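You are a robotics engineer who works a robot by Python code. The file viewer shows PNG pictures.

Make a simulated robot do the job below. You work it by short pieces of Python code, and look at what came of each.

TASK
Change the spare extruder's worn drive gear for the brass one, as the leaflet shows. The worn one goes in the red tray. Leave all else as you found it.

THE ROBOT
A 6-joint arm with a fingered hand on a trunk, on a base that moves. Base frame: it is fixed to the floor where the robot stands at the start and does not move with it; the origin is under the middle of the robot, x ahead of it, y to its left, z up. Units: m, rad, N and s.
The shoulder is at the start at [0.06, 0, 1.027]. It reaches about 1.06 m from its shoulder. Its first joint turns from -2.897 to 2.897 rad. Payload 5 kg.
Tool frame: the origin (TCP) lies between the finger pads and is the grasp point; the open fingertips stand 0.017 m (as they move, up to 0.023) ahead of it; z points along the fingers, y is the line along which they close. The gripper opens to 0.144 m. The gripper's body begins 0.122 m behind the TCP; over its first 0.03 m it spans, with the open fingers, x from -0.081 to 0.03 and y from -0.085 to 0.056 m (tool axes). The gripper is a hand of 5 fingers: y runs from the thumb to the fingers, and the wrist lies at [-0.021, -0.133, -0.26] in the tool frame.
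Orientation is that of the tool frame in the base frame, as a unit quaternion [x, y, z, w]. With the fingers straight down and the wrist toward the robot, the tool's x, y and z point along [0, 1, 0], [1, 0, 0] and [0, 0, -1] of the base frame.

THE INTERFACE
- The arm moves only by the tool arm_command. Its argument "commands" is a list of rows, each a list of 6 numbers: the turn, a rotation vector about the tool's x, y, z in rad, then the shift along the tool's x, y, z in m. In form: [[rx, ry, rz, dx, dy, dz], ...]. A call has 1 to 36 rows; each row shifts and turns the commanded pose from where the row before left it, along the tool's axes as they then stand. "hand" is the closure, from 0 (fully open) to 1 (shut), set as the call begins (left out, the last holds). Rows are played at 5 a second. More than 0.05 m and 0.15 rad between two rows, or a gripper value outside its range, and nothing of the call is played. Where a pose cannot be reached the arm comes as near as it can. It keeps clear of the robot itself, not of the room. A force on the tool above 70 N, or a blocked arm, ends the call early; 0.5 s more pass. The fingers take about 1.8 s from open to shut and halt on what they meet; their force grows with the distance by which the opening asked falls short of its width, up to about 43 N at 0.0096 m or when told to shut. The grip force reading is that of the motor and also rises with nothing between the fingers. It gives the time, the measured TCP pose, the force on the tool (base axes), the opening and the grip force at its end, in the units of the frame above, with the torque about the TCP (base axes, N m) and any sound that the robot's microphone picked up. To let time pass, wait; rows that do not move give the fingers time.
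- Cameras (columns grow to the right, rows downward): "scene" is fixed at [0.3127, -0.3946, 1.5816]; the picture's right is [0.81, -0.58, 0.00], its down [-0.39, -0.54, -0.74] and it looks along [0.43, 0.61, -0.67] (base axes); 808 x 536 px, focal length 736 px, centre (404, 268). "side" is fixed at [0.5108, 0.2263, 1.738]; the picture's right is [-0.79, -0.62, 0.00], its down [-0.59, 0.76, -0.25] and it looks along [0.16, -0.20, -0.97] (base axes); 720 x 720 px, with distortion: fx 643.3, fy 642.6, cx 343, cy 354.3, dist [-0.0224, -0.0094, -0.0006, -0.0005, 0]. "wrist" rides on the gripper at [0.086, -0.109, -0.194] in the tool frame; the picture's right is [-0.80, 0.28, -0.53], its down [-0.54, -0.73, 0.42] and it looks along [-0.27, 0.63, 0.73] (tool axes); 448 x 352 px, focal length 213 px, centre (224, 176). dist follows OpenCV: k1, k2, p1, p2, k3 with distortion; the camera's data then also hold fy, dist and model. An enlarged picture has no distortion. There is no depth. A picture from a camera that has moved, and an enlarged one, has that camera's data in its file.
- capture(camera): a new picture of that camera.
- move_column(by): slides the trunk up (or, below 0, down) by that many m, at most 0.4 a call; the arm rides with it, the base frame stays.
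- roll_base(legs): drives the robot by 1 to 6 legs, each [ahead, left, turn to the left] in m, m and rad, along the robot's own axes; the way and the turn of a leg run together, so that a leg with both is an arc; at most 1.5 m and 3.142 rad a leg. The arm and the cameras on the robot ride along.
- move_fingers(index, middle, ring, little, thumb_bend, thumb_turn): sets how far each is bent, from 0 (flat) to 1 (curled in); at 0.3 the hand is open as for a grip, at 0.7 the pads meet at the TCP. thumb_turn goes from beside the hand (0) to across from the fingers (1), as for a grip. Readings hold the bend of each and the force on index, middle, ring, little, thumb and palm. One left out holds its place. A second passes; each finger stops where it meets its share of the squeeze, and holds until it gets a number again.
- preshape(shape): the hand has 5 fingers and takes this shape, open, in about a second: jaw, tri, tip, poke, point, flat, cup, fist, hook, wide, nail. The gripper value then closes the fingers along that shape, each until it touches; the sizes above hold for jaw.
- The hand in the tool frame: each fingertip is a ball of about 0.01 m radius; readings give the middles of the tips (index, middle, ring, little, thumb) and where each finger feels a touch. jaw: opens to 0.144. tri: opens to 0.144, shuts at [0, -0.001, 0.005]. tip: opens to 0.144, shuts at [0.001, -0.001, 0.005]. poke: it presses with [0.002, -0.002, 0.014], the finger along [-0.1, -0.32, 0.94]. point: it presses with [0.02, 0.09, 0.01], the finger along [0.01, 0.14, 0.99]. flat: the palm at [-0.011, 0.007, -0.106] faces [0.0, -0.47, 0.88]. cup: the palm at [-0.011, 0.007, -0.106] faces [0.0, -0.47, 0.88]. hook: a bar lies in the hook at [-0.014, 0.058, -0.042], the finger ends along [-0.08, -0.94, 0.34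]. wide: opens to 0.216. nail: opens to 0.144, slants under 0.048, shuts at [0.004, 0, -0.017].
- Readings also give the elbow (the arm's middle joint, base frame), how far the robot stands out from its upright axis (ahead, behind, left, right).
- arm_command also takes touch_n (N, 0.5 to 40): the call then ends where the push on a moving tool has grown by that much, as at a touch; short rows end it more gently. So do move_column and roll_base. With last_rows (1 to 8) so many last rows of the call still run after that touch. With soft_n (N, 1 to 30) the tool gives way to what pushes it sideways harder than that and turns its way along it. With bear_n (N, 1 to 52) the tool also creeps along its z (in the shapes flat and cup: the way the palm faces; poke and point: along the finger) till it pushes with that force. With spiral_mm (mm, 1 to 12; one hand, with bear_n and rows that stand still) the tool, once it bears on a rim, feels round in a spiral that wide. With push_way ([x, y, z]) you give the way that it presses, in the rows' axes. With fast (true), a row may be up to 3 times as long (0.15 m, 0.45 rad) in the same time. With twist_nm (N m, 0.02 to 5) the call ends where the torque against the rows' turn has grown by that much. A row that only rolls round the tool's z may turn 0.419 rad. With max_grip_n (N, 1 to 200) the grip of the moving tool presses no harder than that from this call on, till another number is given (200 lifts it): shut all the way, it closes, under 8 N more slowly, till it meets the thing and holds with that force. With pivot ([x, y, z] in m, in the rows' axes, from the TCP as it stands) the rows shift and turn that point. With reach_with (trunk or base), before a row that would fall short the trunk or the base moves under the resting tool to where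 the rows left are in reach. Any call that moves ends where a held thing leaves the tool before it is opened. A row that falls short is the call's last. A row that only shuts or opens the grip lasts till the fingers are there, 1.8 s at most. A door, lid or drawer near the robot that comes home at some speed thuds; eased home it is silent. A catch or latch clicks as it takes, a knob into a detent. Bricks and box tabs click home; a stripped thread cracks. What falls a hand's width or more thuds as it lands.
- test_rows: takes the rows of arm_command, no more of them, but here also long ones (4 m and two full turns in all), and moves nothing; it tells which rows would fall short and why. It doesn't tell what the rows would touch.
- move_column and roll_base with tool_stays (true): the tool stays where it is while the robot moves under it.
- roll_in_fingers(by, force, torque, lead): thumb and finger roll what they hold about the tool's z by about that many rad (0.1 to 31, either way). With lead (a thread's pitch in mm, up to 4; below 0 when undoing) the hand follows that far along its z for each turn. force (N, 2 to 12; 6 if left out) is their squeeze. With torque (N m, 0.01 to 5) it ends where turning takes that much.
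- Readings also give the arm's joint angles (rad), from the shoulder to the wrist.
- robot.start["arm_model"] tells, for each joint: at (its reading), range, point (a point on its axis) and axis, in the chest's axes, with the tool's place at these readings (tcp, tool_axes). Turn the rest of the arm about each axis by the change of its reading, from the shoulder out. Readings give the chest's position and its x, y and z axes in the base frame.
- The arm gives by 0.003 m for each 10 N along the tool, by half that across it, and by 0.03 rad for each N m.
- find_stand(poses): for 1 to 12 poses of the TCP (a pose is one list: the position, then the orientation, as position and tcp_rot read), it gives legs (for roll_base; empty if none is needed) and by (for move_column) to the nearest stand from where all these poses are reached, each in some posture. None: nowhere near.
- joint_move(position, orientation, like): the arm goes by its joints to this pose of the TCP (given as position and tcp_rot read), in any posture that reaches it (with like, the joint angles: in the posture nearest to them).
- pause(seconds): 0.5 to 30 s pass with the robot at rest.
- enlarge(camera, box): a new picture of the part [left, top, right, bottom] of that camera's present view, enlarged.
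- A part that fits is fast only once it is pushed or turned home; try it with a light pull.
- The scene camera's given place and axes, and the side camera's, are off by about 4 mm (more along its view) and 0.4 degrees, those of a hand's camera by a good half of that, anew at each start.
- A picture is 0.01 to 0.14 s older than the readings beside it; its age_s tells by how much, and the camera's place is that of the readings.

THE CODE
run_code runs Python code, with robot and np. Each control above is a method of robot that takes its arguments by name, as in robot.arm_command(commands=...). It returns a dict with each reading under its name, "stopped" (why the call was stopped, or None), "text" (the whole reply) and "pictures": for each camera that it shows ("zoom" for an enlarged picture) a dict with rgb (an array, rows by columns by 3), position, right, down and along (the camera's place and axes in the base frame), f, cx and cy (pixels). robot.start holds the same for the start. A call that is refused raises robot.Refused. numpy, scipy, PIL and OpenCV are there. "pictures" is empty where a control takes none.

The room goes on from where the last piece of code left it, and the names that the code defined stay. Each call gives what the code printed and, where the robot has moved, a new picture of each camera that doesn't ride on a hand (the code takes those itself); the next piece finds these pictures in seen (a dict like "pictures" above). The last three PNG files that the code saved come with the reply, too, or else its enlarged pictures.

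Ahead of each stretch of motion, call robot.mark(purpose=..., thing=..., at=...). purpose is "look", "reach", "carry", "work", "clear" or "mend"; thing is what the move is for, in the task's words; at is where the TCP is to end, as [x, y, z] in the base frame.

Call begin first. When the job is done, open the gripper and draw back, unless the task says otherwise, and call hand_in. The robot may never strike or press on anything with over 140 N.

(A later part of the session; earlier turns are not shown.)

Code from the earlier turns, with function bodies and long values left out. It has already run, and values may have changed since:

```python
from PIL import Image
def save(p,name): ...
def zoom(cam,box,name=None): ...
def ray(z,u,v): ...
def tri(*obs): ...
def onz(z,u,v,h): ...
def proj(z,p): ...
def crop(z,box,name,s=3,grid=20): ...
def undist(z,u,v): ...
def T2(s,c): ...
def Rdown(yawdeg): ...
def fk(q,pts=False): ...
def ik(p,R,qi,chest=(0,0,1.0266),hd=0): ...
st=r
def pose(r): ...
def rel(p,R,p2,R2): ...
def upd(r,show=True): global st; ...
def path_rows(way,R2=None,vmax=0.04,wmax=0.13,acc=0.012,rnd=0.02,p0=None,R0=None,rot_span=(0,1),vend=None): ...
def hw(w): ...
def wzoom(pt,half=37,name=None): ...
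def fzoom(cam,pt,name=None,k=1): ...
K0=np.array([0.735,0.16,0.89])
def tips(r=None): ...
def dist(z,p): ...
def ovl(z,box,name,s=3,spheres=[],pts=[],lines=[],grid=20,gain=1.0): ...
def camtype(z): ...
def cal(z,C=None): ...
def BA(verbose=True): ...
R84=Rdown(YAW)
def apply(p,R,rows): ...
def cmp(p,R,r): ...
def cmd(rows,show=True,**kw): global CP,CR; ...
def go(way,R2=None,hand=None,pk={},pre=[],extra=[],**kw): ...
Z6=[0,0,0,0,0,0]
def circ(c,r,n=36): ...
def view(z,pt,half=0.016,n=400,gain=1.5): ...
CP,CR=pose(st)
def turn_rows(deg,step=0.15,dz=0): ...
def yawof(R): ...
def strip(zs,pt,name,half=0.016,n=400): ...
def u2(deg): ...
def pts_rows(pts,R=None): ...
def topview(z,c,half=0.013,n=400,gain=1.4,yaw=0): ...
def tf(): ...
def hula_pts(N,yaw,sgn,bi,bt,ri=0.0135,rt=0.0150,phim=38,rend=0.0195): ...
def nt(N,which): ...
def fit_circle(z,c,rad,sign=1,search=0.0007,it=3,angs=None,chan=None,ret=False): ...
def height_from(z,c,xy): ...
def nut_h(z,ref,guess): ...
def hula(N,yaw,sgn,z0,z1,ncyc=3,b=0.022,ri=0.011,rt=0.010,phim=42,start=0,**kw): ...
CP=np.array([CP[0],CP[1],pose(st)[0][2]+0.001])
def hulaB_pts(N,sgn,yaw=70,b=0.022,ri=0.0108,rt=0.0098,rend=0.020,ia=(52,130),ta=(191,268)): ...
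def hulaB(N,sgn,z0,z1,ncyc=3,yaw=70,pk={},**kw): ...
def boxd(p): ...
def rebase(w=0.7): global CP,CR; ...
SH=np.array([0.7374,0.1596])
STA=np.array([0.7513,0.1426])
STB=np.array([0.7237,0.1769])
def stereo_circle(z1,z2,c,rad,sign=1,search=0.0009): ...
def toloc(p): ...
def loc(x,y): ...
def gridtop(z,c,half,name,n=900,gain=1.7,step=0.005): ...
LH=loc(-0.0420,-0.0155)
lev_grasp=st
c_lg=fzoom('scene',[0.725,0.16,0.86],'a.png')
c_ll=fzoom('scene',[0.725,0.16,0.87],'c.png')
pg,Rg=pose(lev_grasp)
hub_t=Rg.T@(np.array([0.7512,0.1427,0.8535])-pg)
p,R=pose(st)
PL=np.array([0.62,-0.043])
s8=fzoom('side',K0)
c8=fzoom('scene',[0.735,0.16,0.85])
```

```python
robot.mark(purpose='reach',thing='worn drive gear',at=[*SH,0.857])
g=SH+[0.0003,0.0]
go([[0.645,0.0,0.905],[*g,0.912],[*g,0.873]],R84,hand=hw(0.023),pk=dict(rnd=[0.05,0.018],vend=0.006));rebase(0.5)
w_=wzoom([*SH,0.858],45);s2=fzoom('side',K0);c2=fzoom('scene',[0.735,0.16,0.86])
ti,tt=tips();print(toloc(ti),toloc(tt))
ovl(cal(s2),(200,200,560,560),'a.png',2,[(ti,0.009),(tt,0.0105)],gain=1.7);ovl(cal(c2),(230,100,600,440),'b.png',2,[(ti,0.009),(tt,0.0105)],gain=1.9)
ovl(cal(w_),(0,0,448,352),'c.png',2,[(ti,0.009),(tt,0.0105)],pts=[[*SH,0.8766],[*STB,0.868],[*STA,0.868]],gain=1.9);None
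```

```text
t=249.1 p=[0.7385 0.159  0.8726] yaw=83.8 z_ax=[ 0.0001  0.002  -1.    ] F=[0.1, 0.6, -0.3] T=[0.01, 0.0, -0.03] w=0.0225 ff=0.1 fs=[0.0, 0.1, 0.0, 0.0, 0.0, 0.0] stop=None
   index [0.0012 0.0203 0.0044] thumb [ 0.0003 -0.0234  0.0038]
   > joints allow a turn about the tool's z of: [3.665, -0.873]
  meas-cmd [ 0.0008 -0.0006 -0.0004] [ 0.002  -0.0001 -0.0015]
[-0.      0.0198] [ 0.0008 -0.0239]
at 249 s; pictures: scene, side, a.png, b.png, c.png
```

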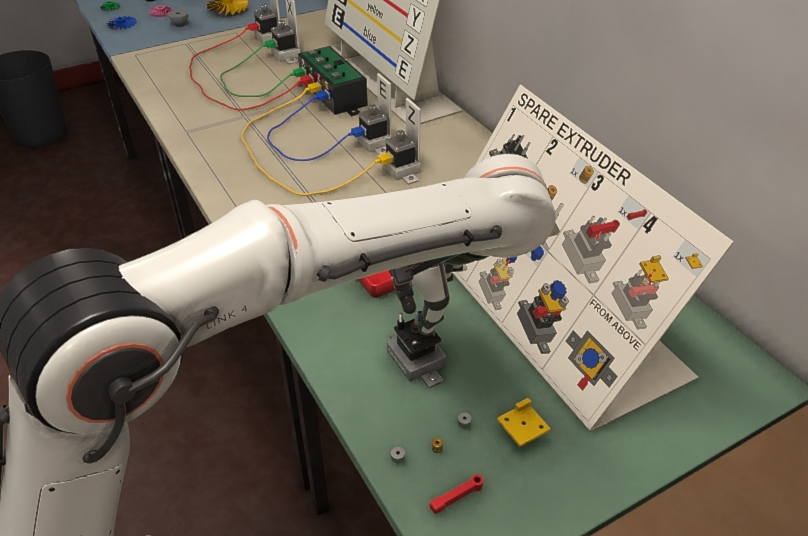

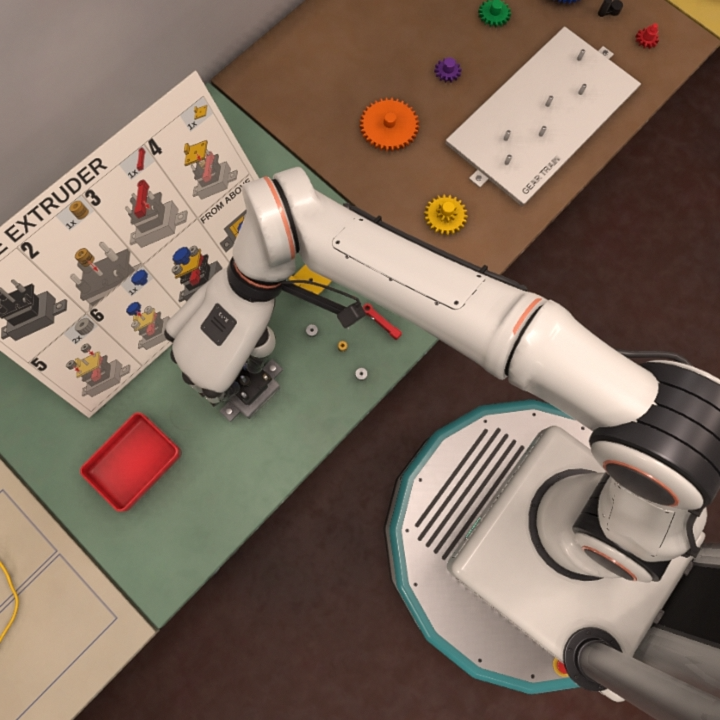

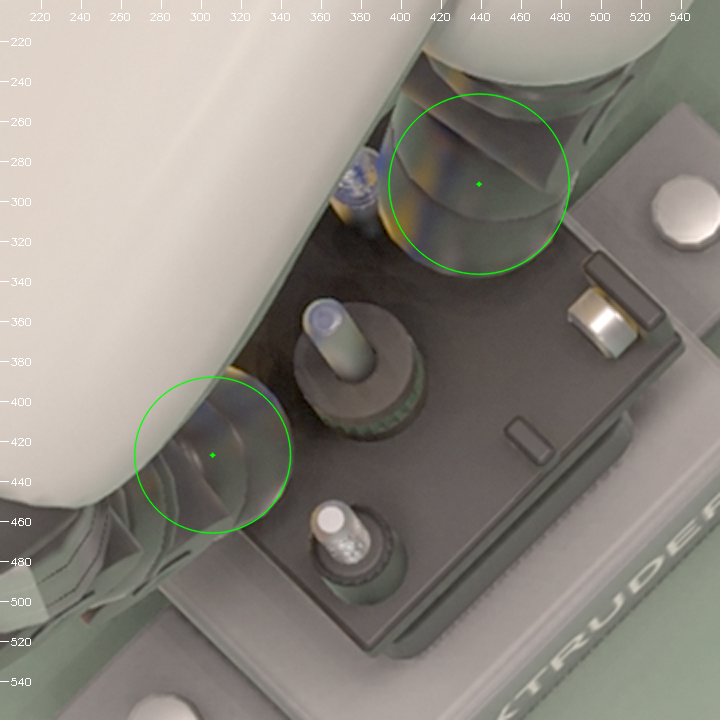

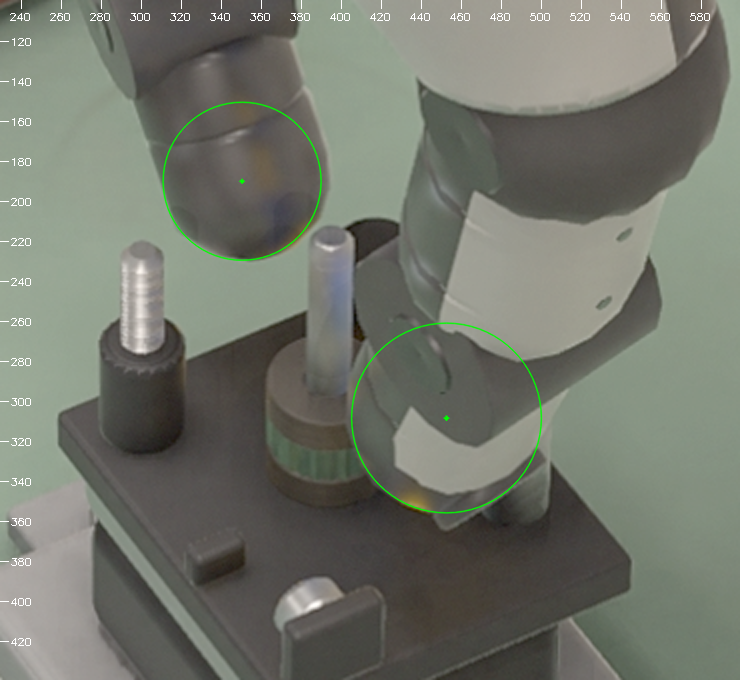

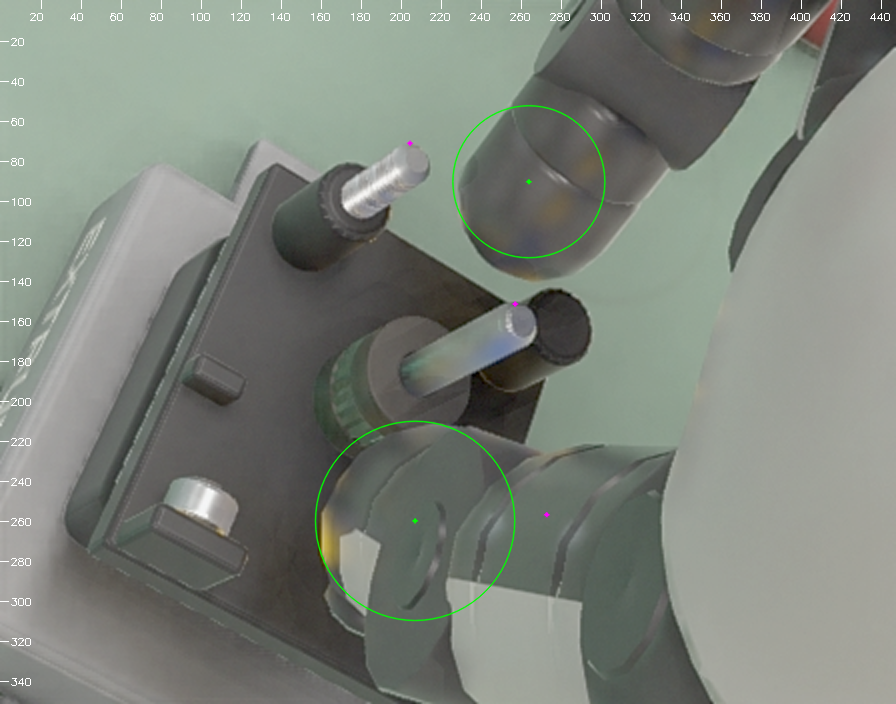

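```python
d=np.array([-0.0009,0.0012])
cmd(pts_rows([CP+[*(d*0.6),-0.003],CP+[*d,-0.006],CP+[*d,-0.009],CP+[*d,-0.012]]+[CP+[*d,-0.012-0.0015*k] for k in range(1,6)]),touch_n=3)
ti,tt=tips();print(toloc(ti),toloc(tt),ti[2],tt[2])
s2=fzoom('side',K0);c2=fzoom('scene',[0.735,0.16,0.86]);w_=wzoom([*SH,0.855],40)
ovl(cal(s2),(200,200,560,560),'a.png',2,gain=1.7);ovl(cal(c2),(230,100,600,440),'b.png',2,gain=1.9);ovl(w_,(0,0,448,352),'c.png',2,gain=1.9);None
```

```text
t=251.5 p=[0.7381 0.1603 0.8557] yaw=83.8 z_ax=[ 0.0001  0.002  -1.    ] F=[0.5, -0.3, 0.2] T=[-0.03, 0.01, 0.02] w=0.0226 ff=0.1 fs=[0.0, 0.0, 0.0, 0.0, 0.4, 0.1] stop=stopped in row 9: the force on the tool changed by as much as was asked; the commanded pose now lies on the row's line, as far along as the tool got
   index [0.0012 0.0203 0.0044] thumb [ 0.0003 -0.0234  0.0038]
   > touch: [-, -, -, -, [0.0075, -0.0266, 0.0122]]
   > joints allow a turn about the tool's z of: [1.047, -0.873]
   > stopped in row 9: the force on the tool changed by as much as was asked; the commanded pose now lies on the row's line, as far along as the tool got
  meas-cmd [ 0.0009 -0.0002  0.    ] [ 0.0016 -0.0001 -0.0013]
[-0.0005  0.0211] [ 0.0003 -0.0226] 0.8513406604736852 0.8518533296433873
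at 252 s; pictures: scene, side, a.png, b.png, c.png
```

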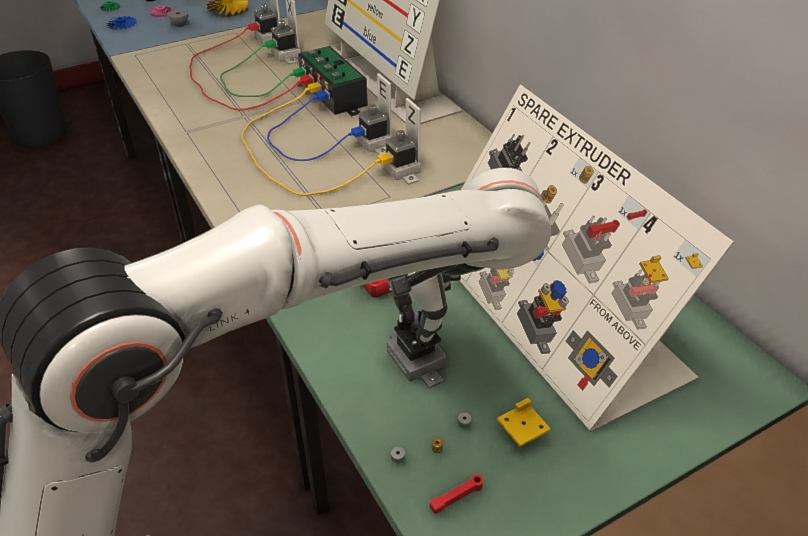

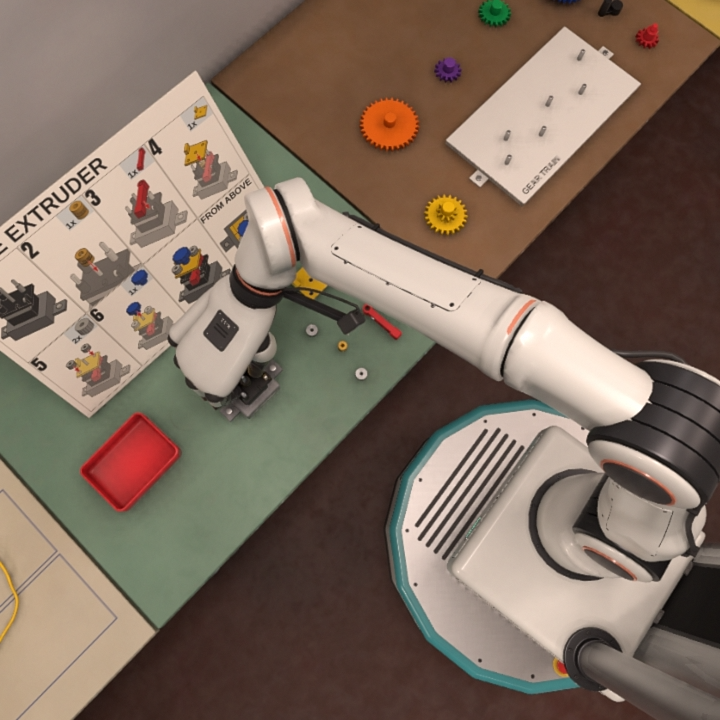

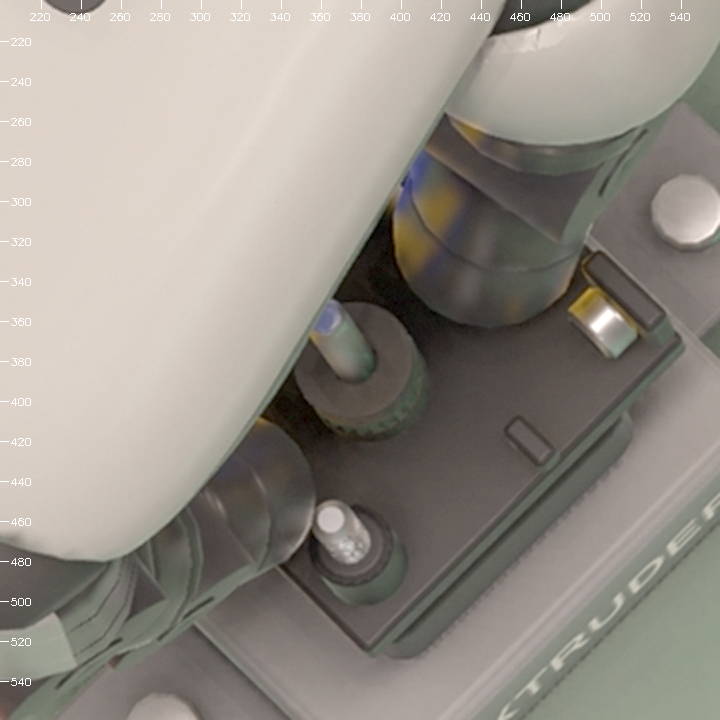

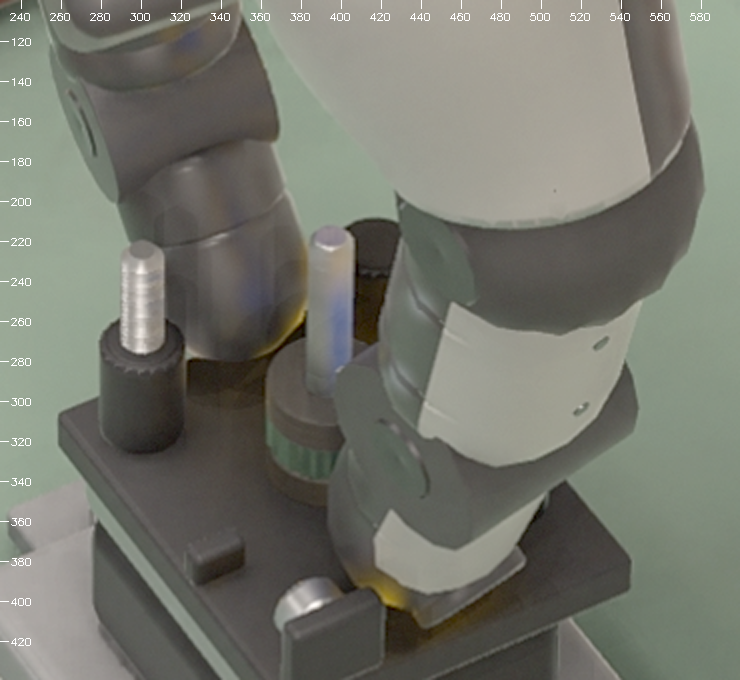

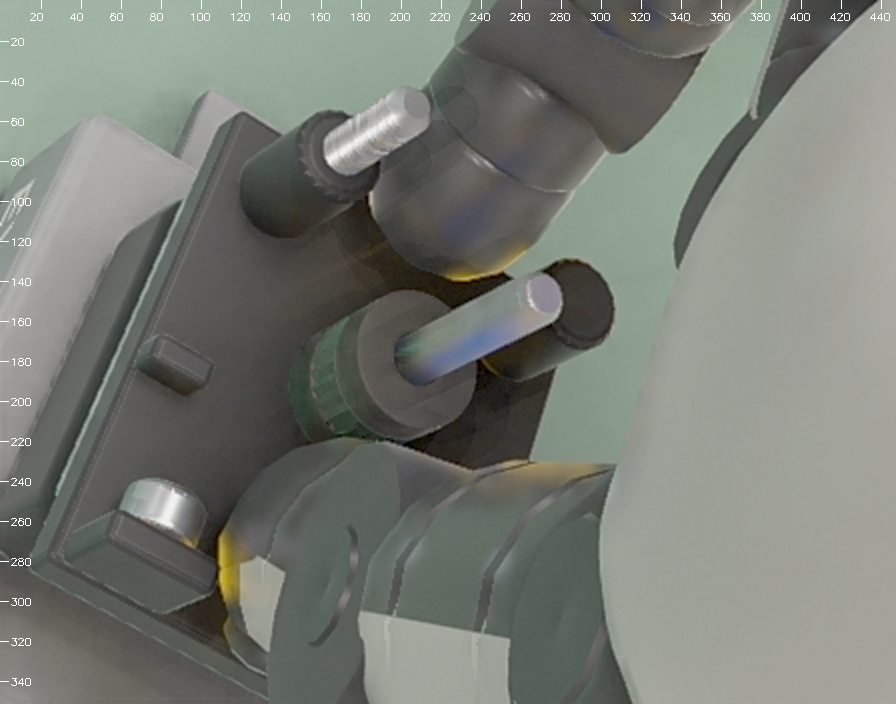

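```python
cmd([[0,0,0,0,0,-0.0004]]+[Z6]*6,hand=1.0,max_grip_n=20)
gear_grasp=st;w_gg=wzoom([*SH,0.855],40,'a.png')
robot.mark(purpose='work',thing='pull the worn gear off the shaft',at=[*SH,0.903])
cmd([[0,0,0,0,0,-d] for d in (0.001,0.002,0.002,0.003,0.004,0.005,0.005,0.005,0.005,0.005,0.005,0.005)],touch_n=22)
w_=wzoom(pose(st)[0],40,'b.png');c2=fzoom('scene',[0.735,0.16,0.87],'c.png')
```

```text
t=253.6 p=[0.7356 0.161  0.8556] yaw=83.7 z_ax=[ 0.0001  0.002  -1.    ] F=[-1.7, -1.3, 1.8] T=[-0.03, 0.01, 0.02] w=0.0086 ff=16.1 fs=[10.6, 0.0, 0.1, 0.1, 11.1, 0.0] stop=None
   index [0.0009 0.0139 0.0048] thumb [-0.0002 -0.0146  0.004 ]
   > mean force: [-0.87, -0.85, 0.85]
   > touch: [[-0.0004, 0.0072, 0.0043], -, -, -, [-0.0021, -0.0072, 0.0053]]
   > joints allow a turn about the tool's z of: [1.047, -0.873]
  meas-cmd [-0.0016  0.0005 -0.0005] [ 0.0016 -0.0001 -0.0034]
t=256.6 p=[0.7384 0.1611 0.8957] yaw=83.8 z_ax=[-0.0018  0.0041 -1.    ] F=[-0.2, -0.1, -1.2] T=[-0.01, -0.01, -0.01] w=0.0 ff=10.2 fs=[0.0, 0.1, 0.0, 0.1, 0.1, 0.1] stop=stopped in row 12: the held thing left the tool; the commanded pose is now the measured one
   index [0.0021 0.0102 0.0059] thumb [ 0.0002 -0.0099  0.0053]
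   > joints allow a turn about the tool's z of: [3.491, -0.698]
   > stopped in row 12: the held thing left the tool; the commanded pose is now the measured one
  meas-cmd [0.0012 0.0006 0.    ] [ 0.0037  0.0018 -0.0013]
at 257 s; pictures: scene, side, a.png, b.png, c.png
```

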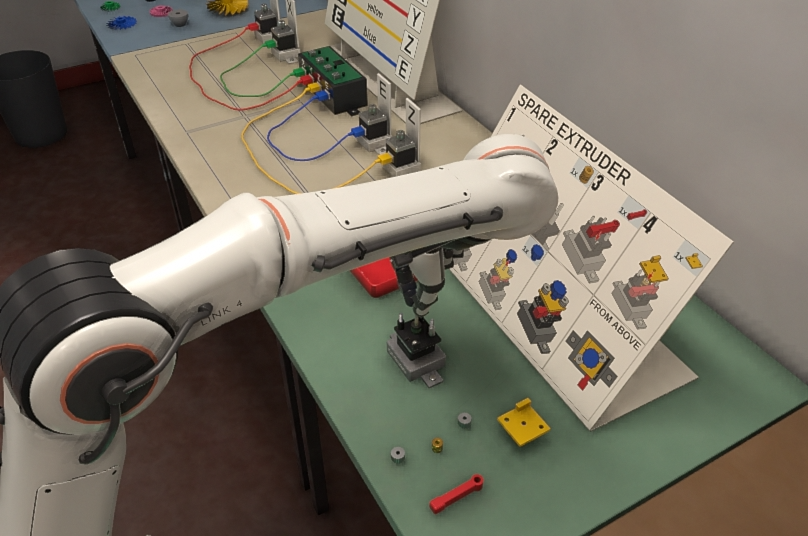

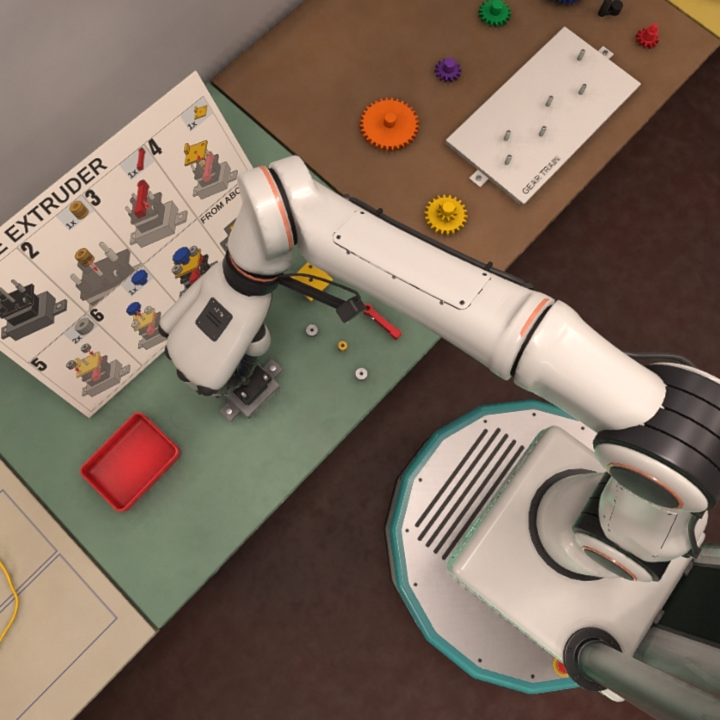

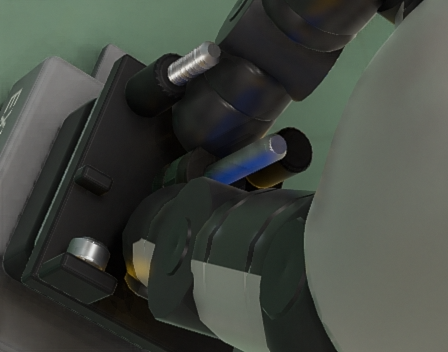

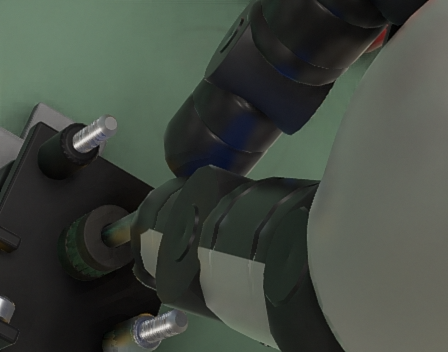

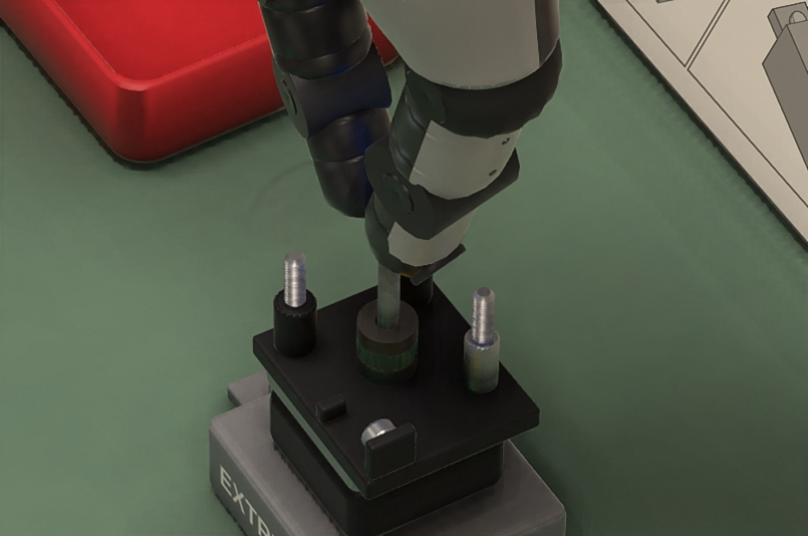

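```python
CP,CR=pose(st)[0],CR
s9=fzoom('side',K0);c9=fzoom('scene',[0.735,0.16,0.85])
print(fit_circle(c9,[*SH,0.8535],0.0069,-1,angs=np.arange(150,330,5)),fit_circle(c8,[*SH,0.8535],0.0069,-1,angs=np.arange(150,330,5)))
a=view(c8,[*SH,0.850],0.014,500,2.2);b=view(c9,[*SH,0.850],0.014,500,2.2);im=np.hstack([a,b])
for y in range(0,500,25): im[y,::4]=[255,0,0]
Image.fromarray(im).save('a.png')
Image.fromarray(np.hstack([view(s8,[*SH,0.850],0.014,500,2.2),view(s9,[*SH,0.850],0.014,500,2.2)])).save('b.png')
print(gear_grasp['text'])
```

```text
(array([0.7373, 0.1596, 0.8535]), np.float64(0.007104787841208344)) (array([0.7374, 0.1596, 0.8535]), np.float64(0.006929334838040983))
time_s: 253.6
position: [0.7356, 0.161, 0.8556]
tcp_rot: [0.055, 0.998, 0.001, 0.0]
contact_force: [-1.7, -1.3, 1.8]
mean force: [-0.87, -0.85, 0.85]
torque: [-0.03, 0.01, 0.02]
width: 0.0086
finger_force: 16.1
shape: tip
bend: [0.67, 1.0, 1.0, 1.0, 0.68, 1.0]
finger forces: [10.6, 0.0, 0.1, 0.1, 11.1, 0.0]
fingertips: [[0.0009, 0.0139, 0.0048], [-0.0122, -0.0044, -0.0817], [-0.0357, -0.0082, -0.0915], [-0.0521, -0.0084, -0.0994], [-0.0002, -0.0146, 0.004]]
touch: [[-0.0004, 0.0072, 0.0043], -, -, -, [-0.0021, -0.0072, 0.0053]]
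joint angles: [-0.047, 0.267, 0.0, 1.623, 0.269, 1.45, -2.066]
elbow: [0.3402, 0.0071, 1.2088]
joints allow a turn about the tool's z of: [1.047, -0.873]
trunk travel left (down, up): [-0.287, 0.303]
robot x, y, heading: [0.1479, 0.0019, 0.001]
stands out: [0.678, 0.319, 0.319, 0.319]
chest position: [0.1492, -0.0005, 0.8788]
chest axes: [[1.0, -0.0017, -0.0009], [0.0017, 1.0, -0.0005], [0.0009, 0.0005, 1.0]]
at 257 s; pictures: a.png, b.png
```

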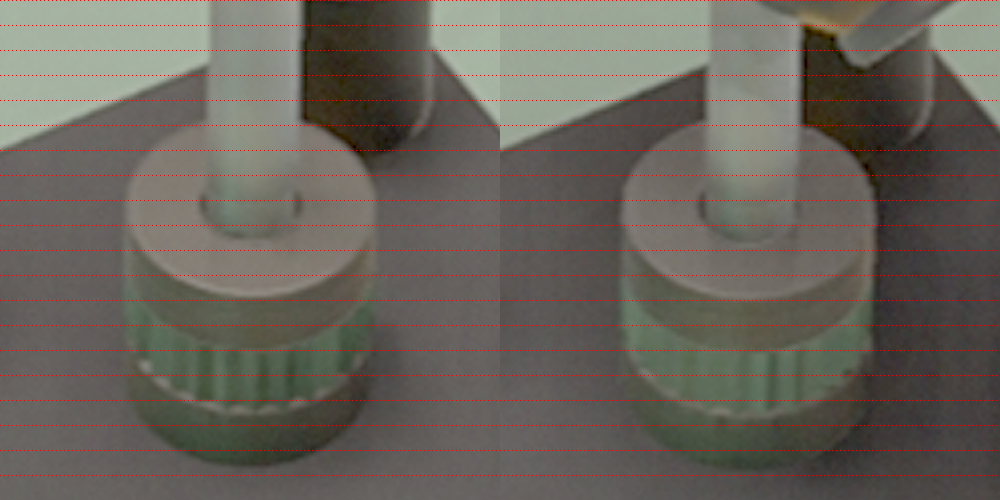

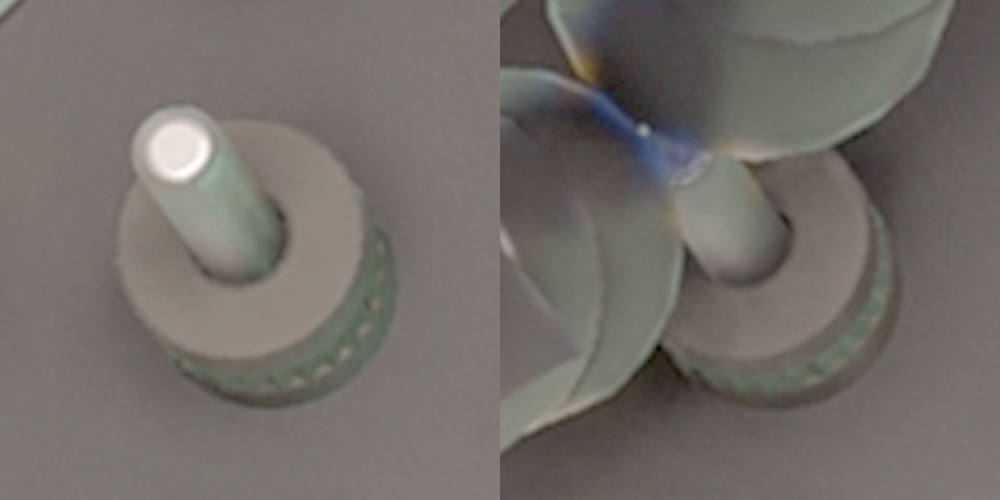

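```python
robot.mark(purpose='mend',thing='worn drive gear: grip it again',at=[*SH,0.8565])
g=SH+[0.0,0.0002]
cmd([Z6],hand=hw(0.023),max_grip_n=6)
go([[*g,0.88],[*g,0.866]],R84,pk=dict(acc=0.005,vmax=0.008,rnd=0.005,vend=0.004));rebase(0.6)
ti,tt=tips();print(toloc(ti),toloc(tt),toloc(pose(st)[0]))
go([[*g,0.8555]],pk=dict(acc=0.002,vmax=0.002),touch_n=2.5)
ti,tt=tips();print(toloc(ti),toloc(tt),ti[2],tt[2])
s2=fzoom('side',K0);ovl(cal(s2),(200,200,560,560),'a.png',2,[(ti,0.009),(tt,0.0105)],gain=1.7);None
```

```text
t=257.6 p=[0.7382 0.161  0.8959] yaw=83.8 z_ax=[ 0.0002  0.004  -1.    ] F=[0.1, 0.7, -1.1] T=[0.02, 0.01, 0.0] w=0.0233 ff=0.1 fs=[0.1, 0.1, 0.0, 0.0, 0.1, 0.0] stop=None
   index [0.0001 0.0207 0.0053] thumb [ 0.     -0.0219  0.0041]
   > mean force: [-0.03, 0.05, 0.23]
   > joints allow a turn about the tool's z of: [3.491, -0.698]
  meas-cmd [-0.0002 -0.0001  0.0002] [ 0.0036 -0.0002 -0.0013]
t=259.0 p=[0.7367 0.1589 0.866 ] yaw=83.8 z_ax=[ 0.0002  0.004  -1.    ] F=[0.0, 0.4, 0.8] T=[-0.02, 0.0, -0.01] w=0.0238 ff=0.0 fs=[0.1, 0.0, 0.1, 0.0, 0.1, 0.0] stop=None
   index [0.0001 0.0207 0.0053] thumb [ 0.     -0.0219  0.0041]
   > joints allow a turn about the tool's z of: [3.84, -0.873]
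  meas-cmd [-0.0007 -0.0009  0.    ] [ 0.004  -0.0002 -0.0015]
[-0.0007  0.02  ] [-0.0007 -0.0227] [-0.0006 -0.0008]
t=261.2 p=[0.7368 0.1588 0.8563] yaw=83.8 z_ax=[ 0.0002  0.004  -1.    ] F=[0.4, 0.9, 0.1] T=[-0.07, -0.02, 0.01] w=0.0243 ff=0.0 fs=[0.1, 0.1, 0.0, 0.0, 1.4, 0.1] stop=stopped in row 6: the force on the tool changed by as much as was asked; the commanded pose now lies on the row's line, as far along as the tool got
   index [0.0003 0.0214 0.0047] thumb [ 0.0004 -0.0235  0.0044]
   > touch: [-, -, -, -, [0.0091, -0.0265, 0.0083]]
   > joints allow a turn about the tool's z of: [1.047, -0.873]
   > stopped in row 6: the force on the tool changed by as much as was asked; the commanded pose now lies on the row's line, as far along as the tool got
  meas-cmd [-0.0006 -0.001  -0.0001] [ 0.0032 -0.0002 -0.0012]
[-0.0008  0.0206] [-0.0009 -0.0243] 0.851685538019484 0.8518063018959537
at 261 s; pictures: scene, side, a.png
```

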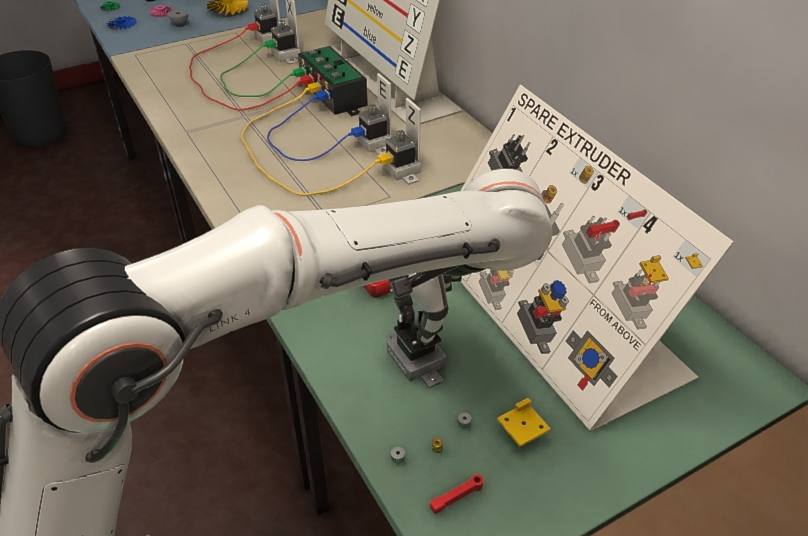

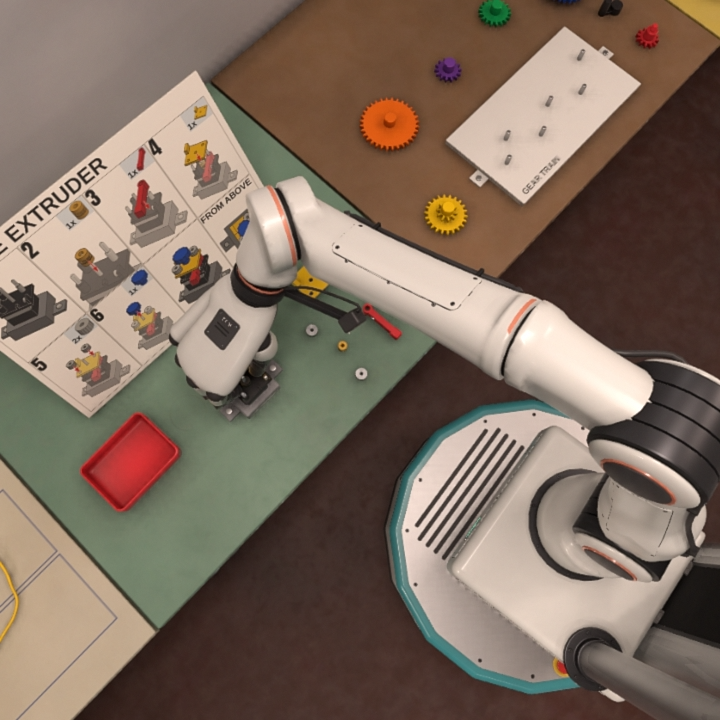

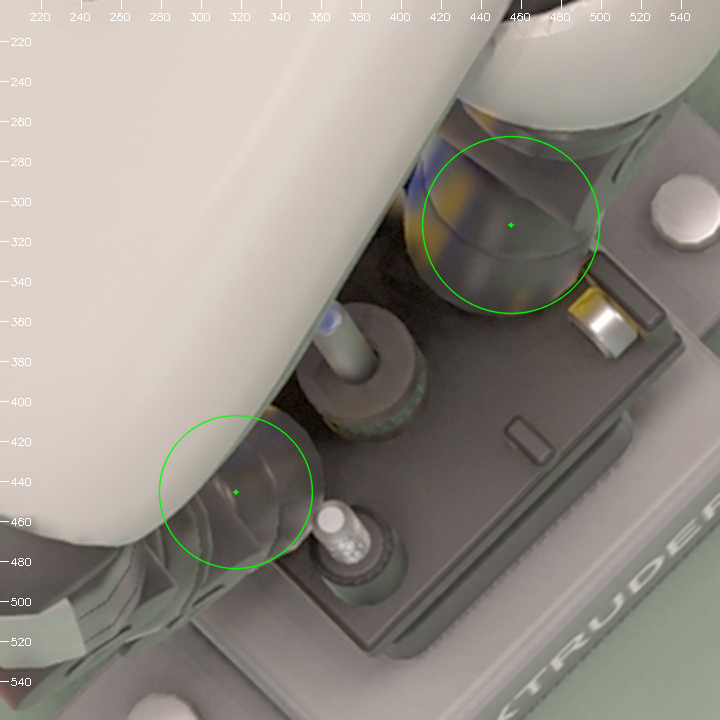

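```python
d=np.array([0.0009,0.0016])
cmd(pts_rows([CP+[*(d*0.7),0],CP+[*d,-0.0008],CP+[*d,-0.0016],CP+[*d,-0.0024],CP+[*d,-0.003]]),touch_n=3.5)
cmd([Z6],hand=1.0,max_grip_n=6)
ti,tt=tips();print(toloc(ti),toloc(tt),ti[2],tt[2])
robot.mark(purpose='work',thing='lift the worn gear off the shaft',at=[*SH,0.903])
cmd([[0,0,0,0,0,-d] for d in (0.001,0.002,0.003,0.003,0.003)],touch_n=5)
w_=wzoom(pose(st)[0],40,'b.png');c2=fzoom('scene',[0.735,0.16,0.86]);s2=fzoom('side',K0)
ovl(cal(c2),(230,100,600,440),'a.png',2,gain=1.9);ovl(cal(s2),(200,200,560,560),'c.png',2,gain=1.7);None
```

```text
t=262.6 p=[0.7387 0.1608 0.8562] yaw=83.8 z_ax=[ 0.0002  0.004  -1.    ] F=[0.4, -0.1, 0.2] T=[0.03, -0.03, 0.02] w=0.0249 ff=0.1 fs=[0.0, 0.0, 0.1, 0.0, 0.1, 0.0] stop=stopped in row 5: the force on the tool changed by as much as was asked; the commanded pose now lies on the row's line, as far along as the tool got
   index [0.0003 0.0214 0.0047] thumb [ 0.0004 -0.0235  0.0044]
   > joints allow a turn about the tool's z of: [1.047, -0.873]
   > stopped in row 5: the force on the tool changed by as much as was asked; the commanded pose now lies on the row's line, as far along as the tool got
  meas-cmd [ 0.0006 -0.0002  0.0001] [ 0.0032 -0.0002 -0.0012]
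t=264.1 p=[0.7383 0.1603 0.8564] yaw=83.7 z_ax=[ 0.0002  0.004  -1.    ] F=[0.0, -0.5, 0.3] T=[0.0, -0.01, -0.01] w=0.0104 ff=3.1 fs=[4.7, 0.0, 0.0, 0.0, 5.4, 0.0] stop=None
   index [0.0011 0.0138 0.0053] thumb [ 0.0012 -0.0166  0.0041]
   > mean force: [-0.35, -0.45, 0.18]
   > touch: [[0.0008, 0.0059, 0.0056], -, -, -, [0.0012, -0.0082, 0.0037]]
   > joints allow a turn about the tool's z of: [1.047, -0.873]
  meas-cmd [ 0.0002 -0.0007  0.0003] [ 0.0032 -0.0002 -0.0033]
[-0.0002  0.0146] [-0.0004 -0.0158] 0.8511554275984878 0.8522339657448753
t=265.6 p=[0.738  0.1606 0.8682] yaw=83.8 z_ax=[ 0.0002  0.004  -1.    ] F=[0.6, -1.9, -0.9] T=[0.0, -0.01, -0.02] w=0.0101 ff=2.8 fs=[2.5, 0.0, 0.1, 0.0, 3.3, 0.1] stop=None
   index [0.0011 0.0138 0.0053] thumb [ 0.0004 -0.0175  0.0037]
   > touch: [[-0.0001, 0.0063, 0.0048], -, -, -, [0.0012, -0.007, 0.005]]
   > joints allow a turn about the tool's z of: [3.665, -0.873]
  meas-cmd [-0.0001 -0.0004  0.0001] [ 0.0032 -0.0002 -0.0012]
at 266 s; pictures: scene, side, b.png, a.png, c.png
```

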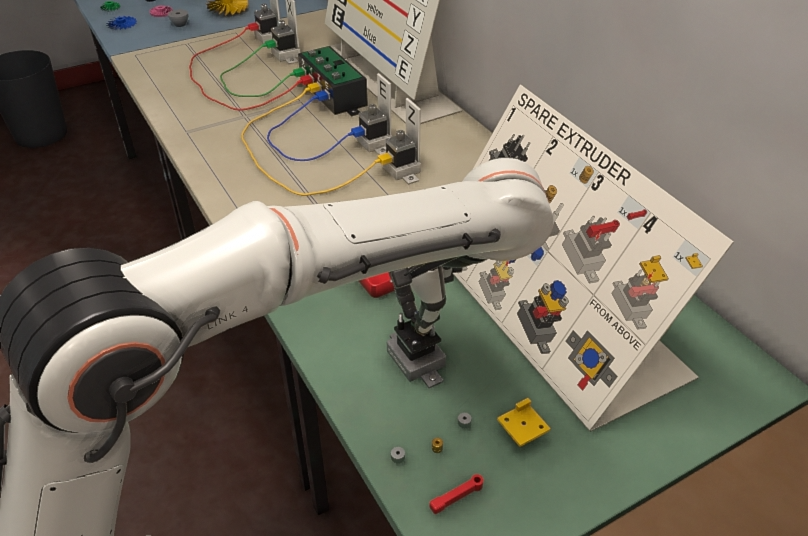

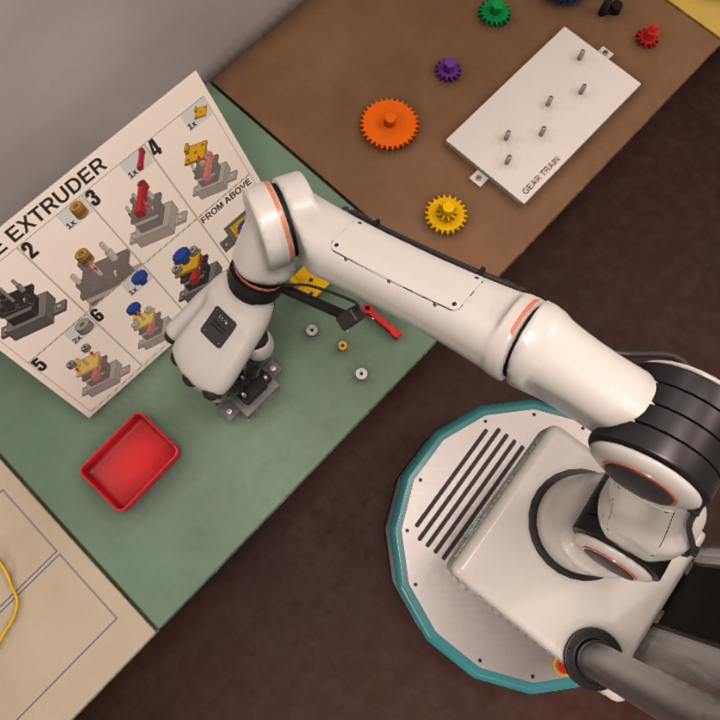

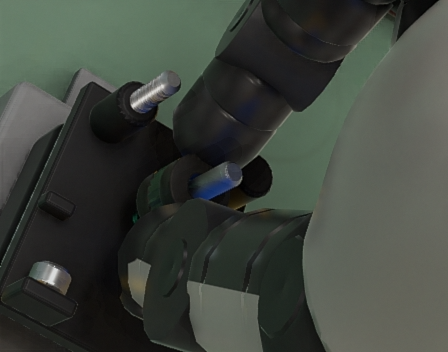

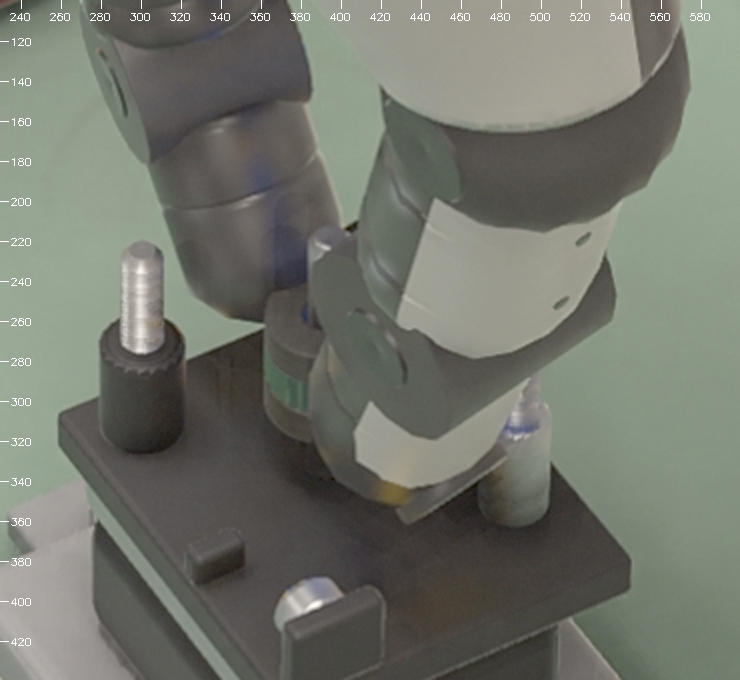

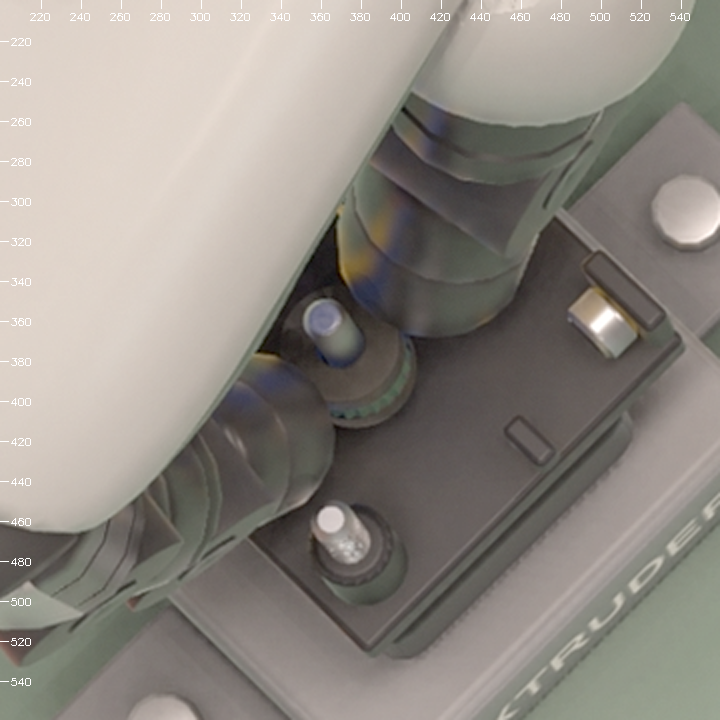

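```python
ti,tt=tips()
def cyl(c,r,h): 
    c=np.array(c);return [circ(c,r),circ(c-[0,0,h],r)]
for k,h in enumerate((0.863,)):
    L=cyl([*SH,h],0.0069,0.0135)
    ovl(cal(c2),(300,190,480,370),'a.png',5,[(ti,0.0095),(tt,0.0105)],lines=L,gain=2.0)
    ovl(cal(w_),(100,90,300,270),'b.png',5,[(ti,0.0095),(tt,0.0105)],lines=L,pts=[[*SH,0.8766]],gain=2.2)
print(ti,tt)
r=robot.capture(camera='wrist');print(r['text'])
```

```text
[0.7384 0.1745 0.863 ] [0.7357 0.1433 0.8644]
taken
at 266 s; pictures: a.png, b.png
```

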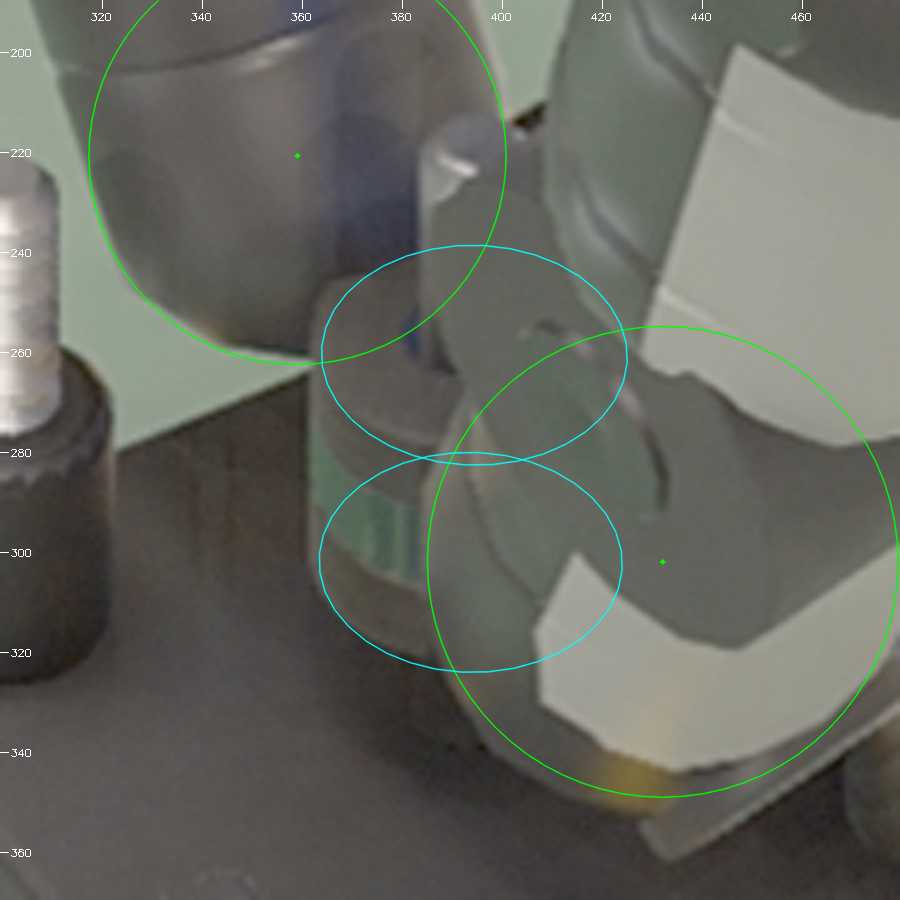

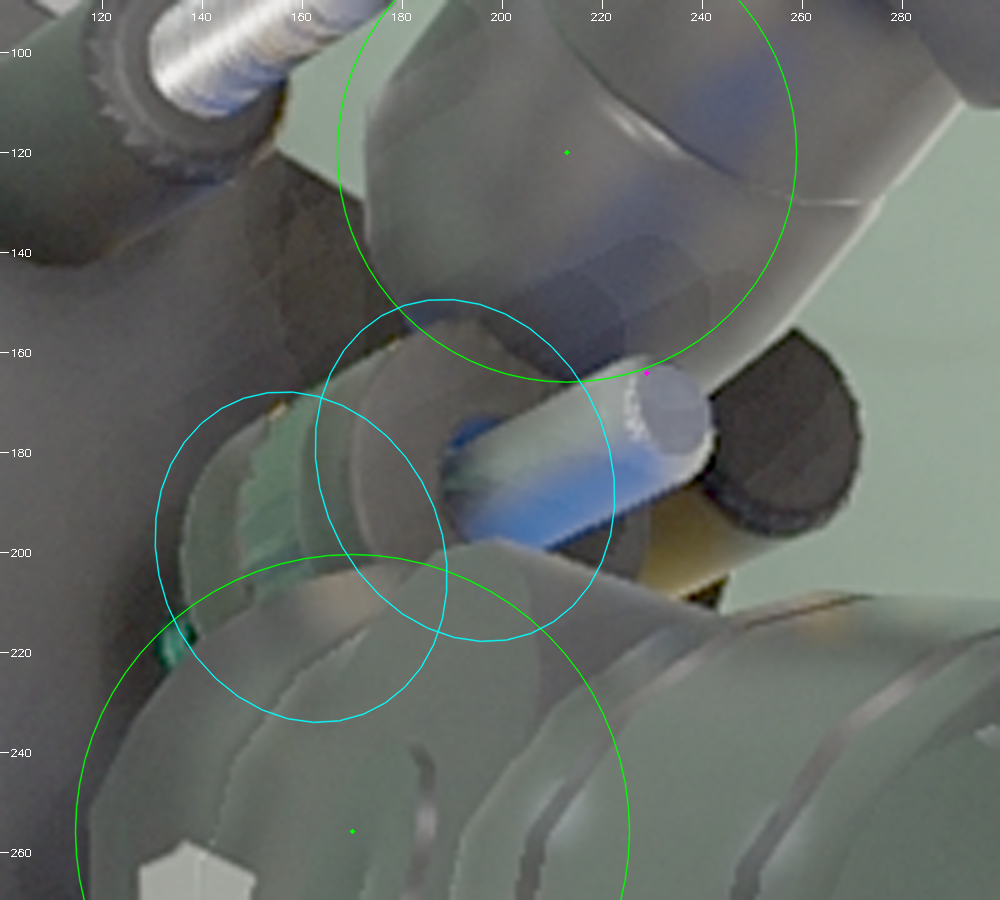

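```python
def wfix(name=None,box=(187,190,261,248)):
    z=zoom('wrist',list(box),name);z['tool']=pose(st);return z
wf0=wfix()
cmd([[0,0,0,0,0,-d] for d in (0.002,0.003,0.004,0.004,0.004,0.003)],touch_n=4)
wf1=wfix()
def pair(zs,name,box=(110,90,300,270),s=3,gain=2.2):
    ims=[ovl(z,box,None,s,gain=gain) for z in zs];im=np.hstack(ims)
    Image.fromarray(im).save(name)
pair([wf0,wf1],'a.png');c2=fzoom('scene',[0.735,0.16,0.86]);ovl(cal(c2),(230,60,600,400),'b.png',2,gain=1.9);None
```

```text
t=267.3 p=[0.7388 0.1611 0.8871] yaw=83.7 z_ax=[ 0.0002  0.004  -1.    ] F=[0.2, -0.7, 0.3] T=[0.02, -0.01, 0.01] w=0.0102 ff=3.6 fs=[2.5, 0.1, 0.0, 0.0, 2.9, 0.1] stop=None
   index [0.0011 0.0138 0.0053] thumb [ 0.0004 -0.0175  0.0037]
   > touch: [[0.0012, 0.006, 0.0051], -, -, -, [0.0001, -0.0064, 0.0046]]
   > joints allow a turn about the tool's z of: [3.665, -0.698]
  meas-cmd [ 0.0007  0.0001 -0.001 ] [ 0.0032 -0.0002 -0.0033]
at 267 s; pictures: scene, side, a.png, b.png
```

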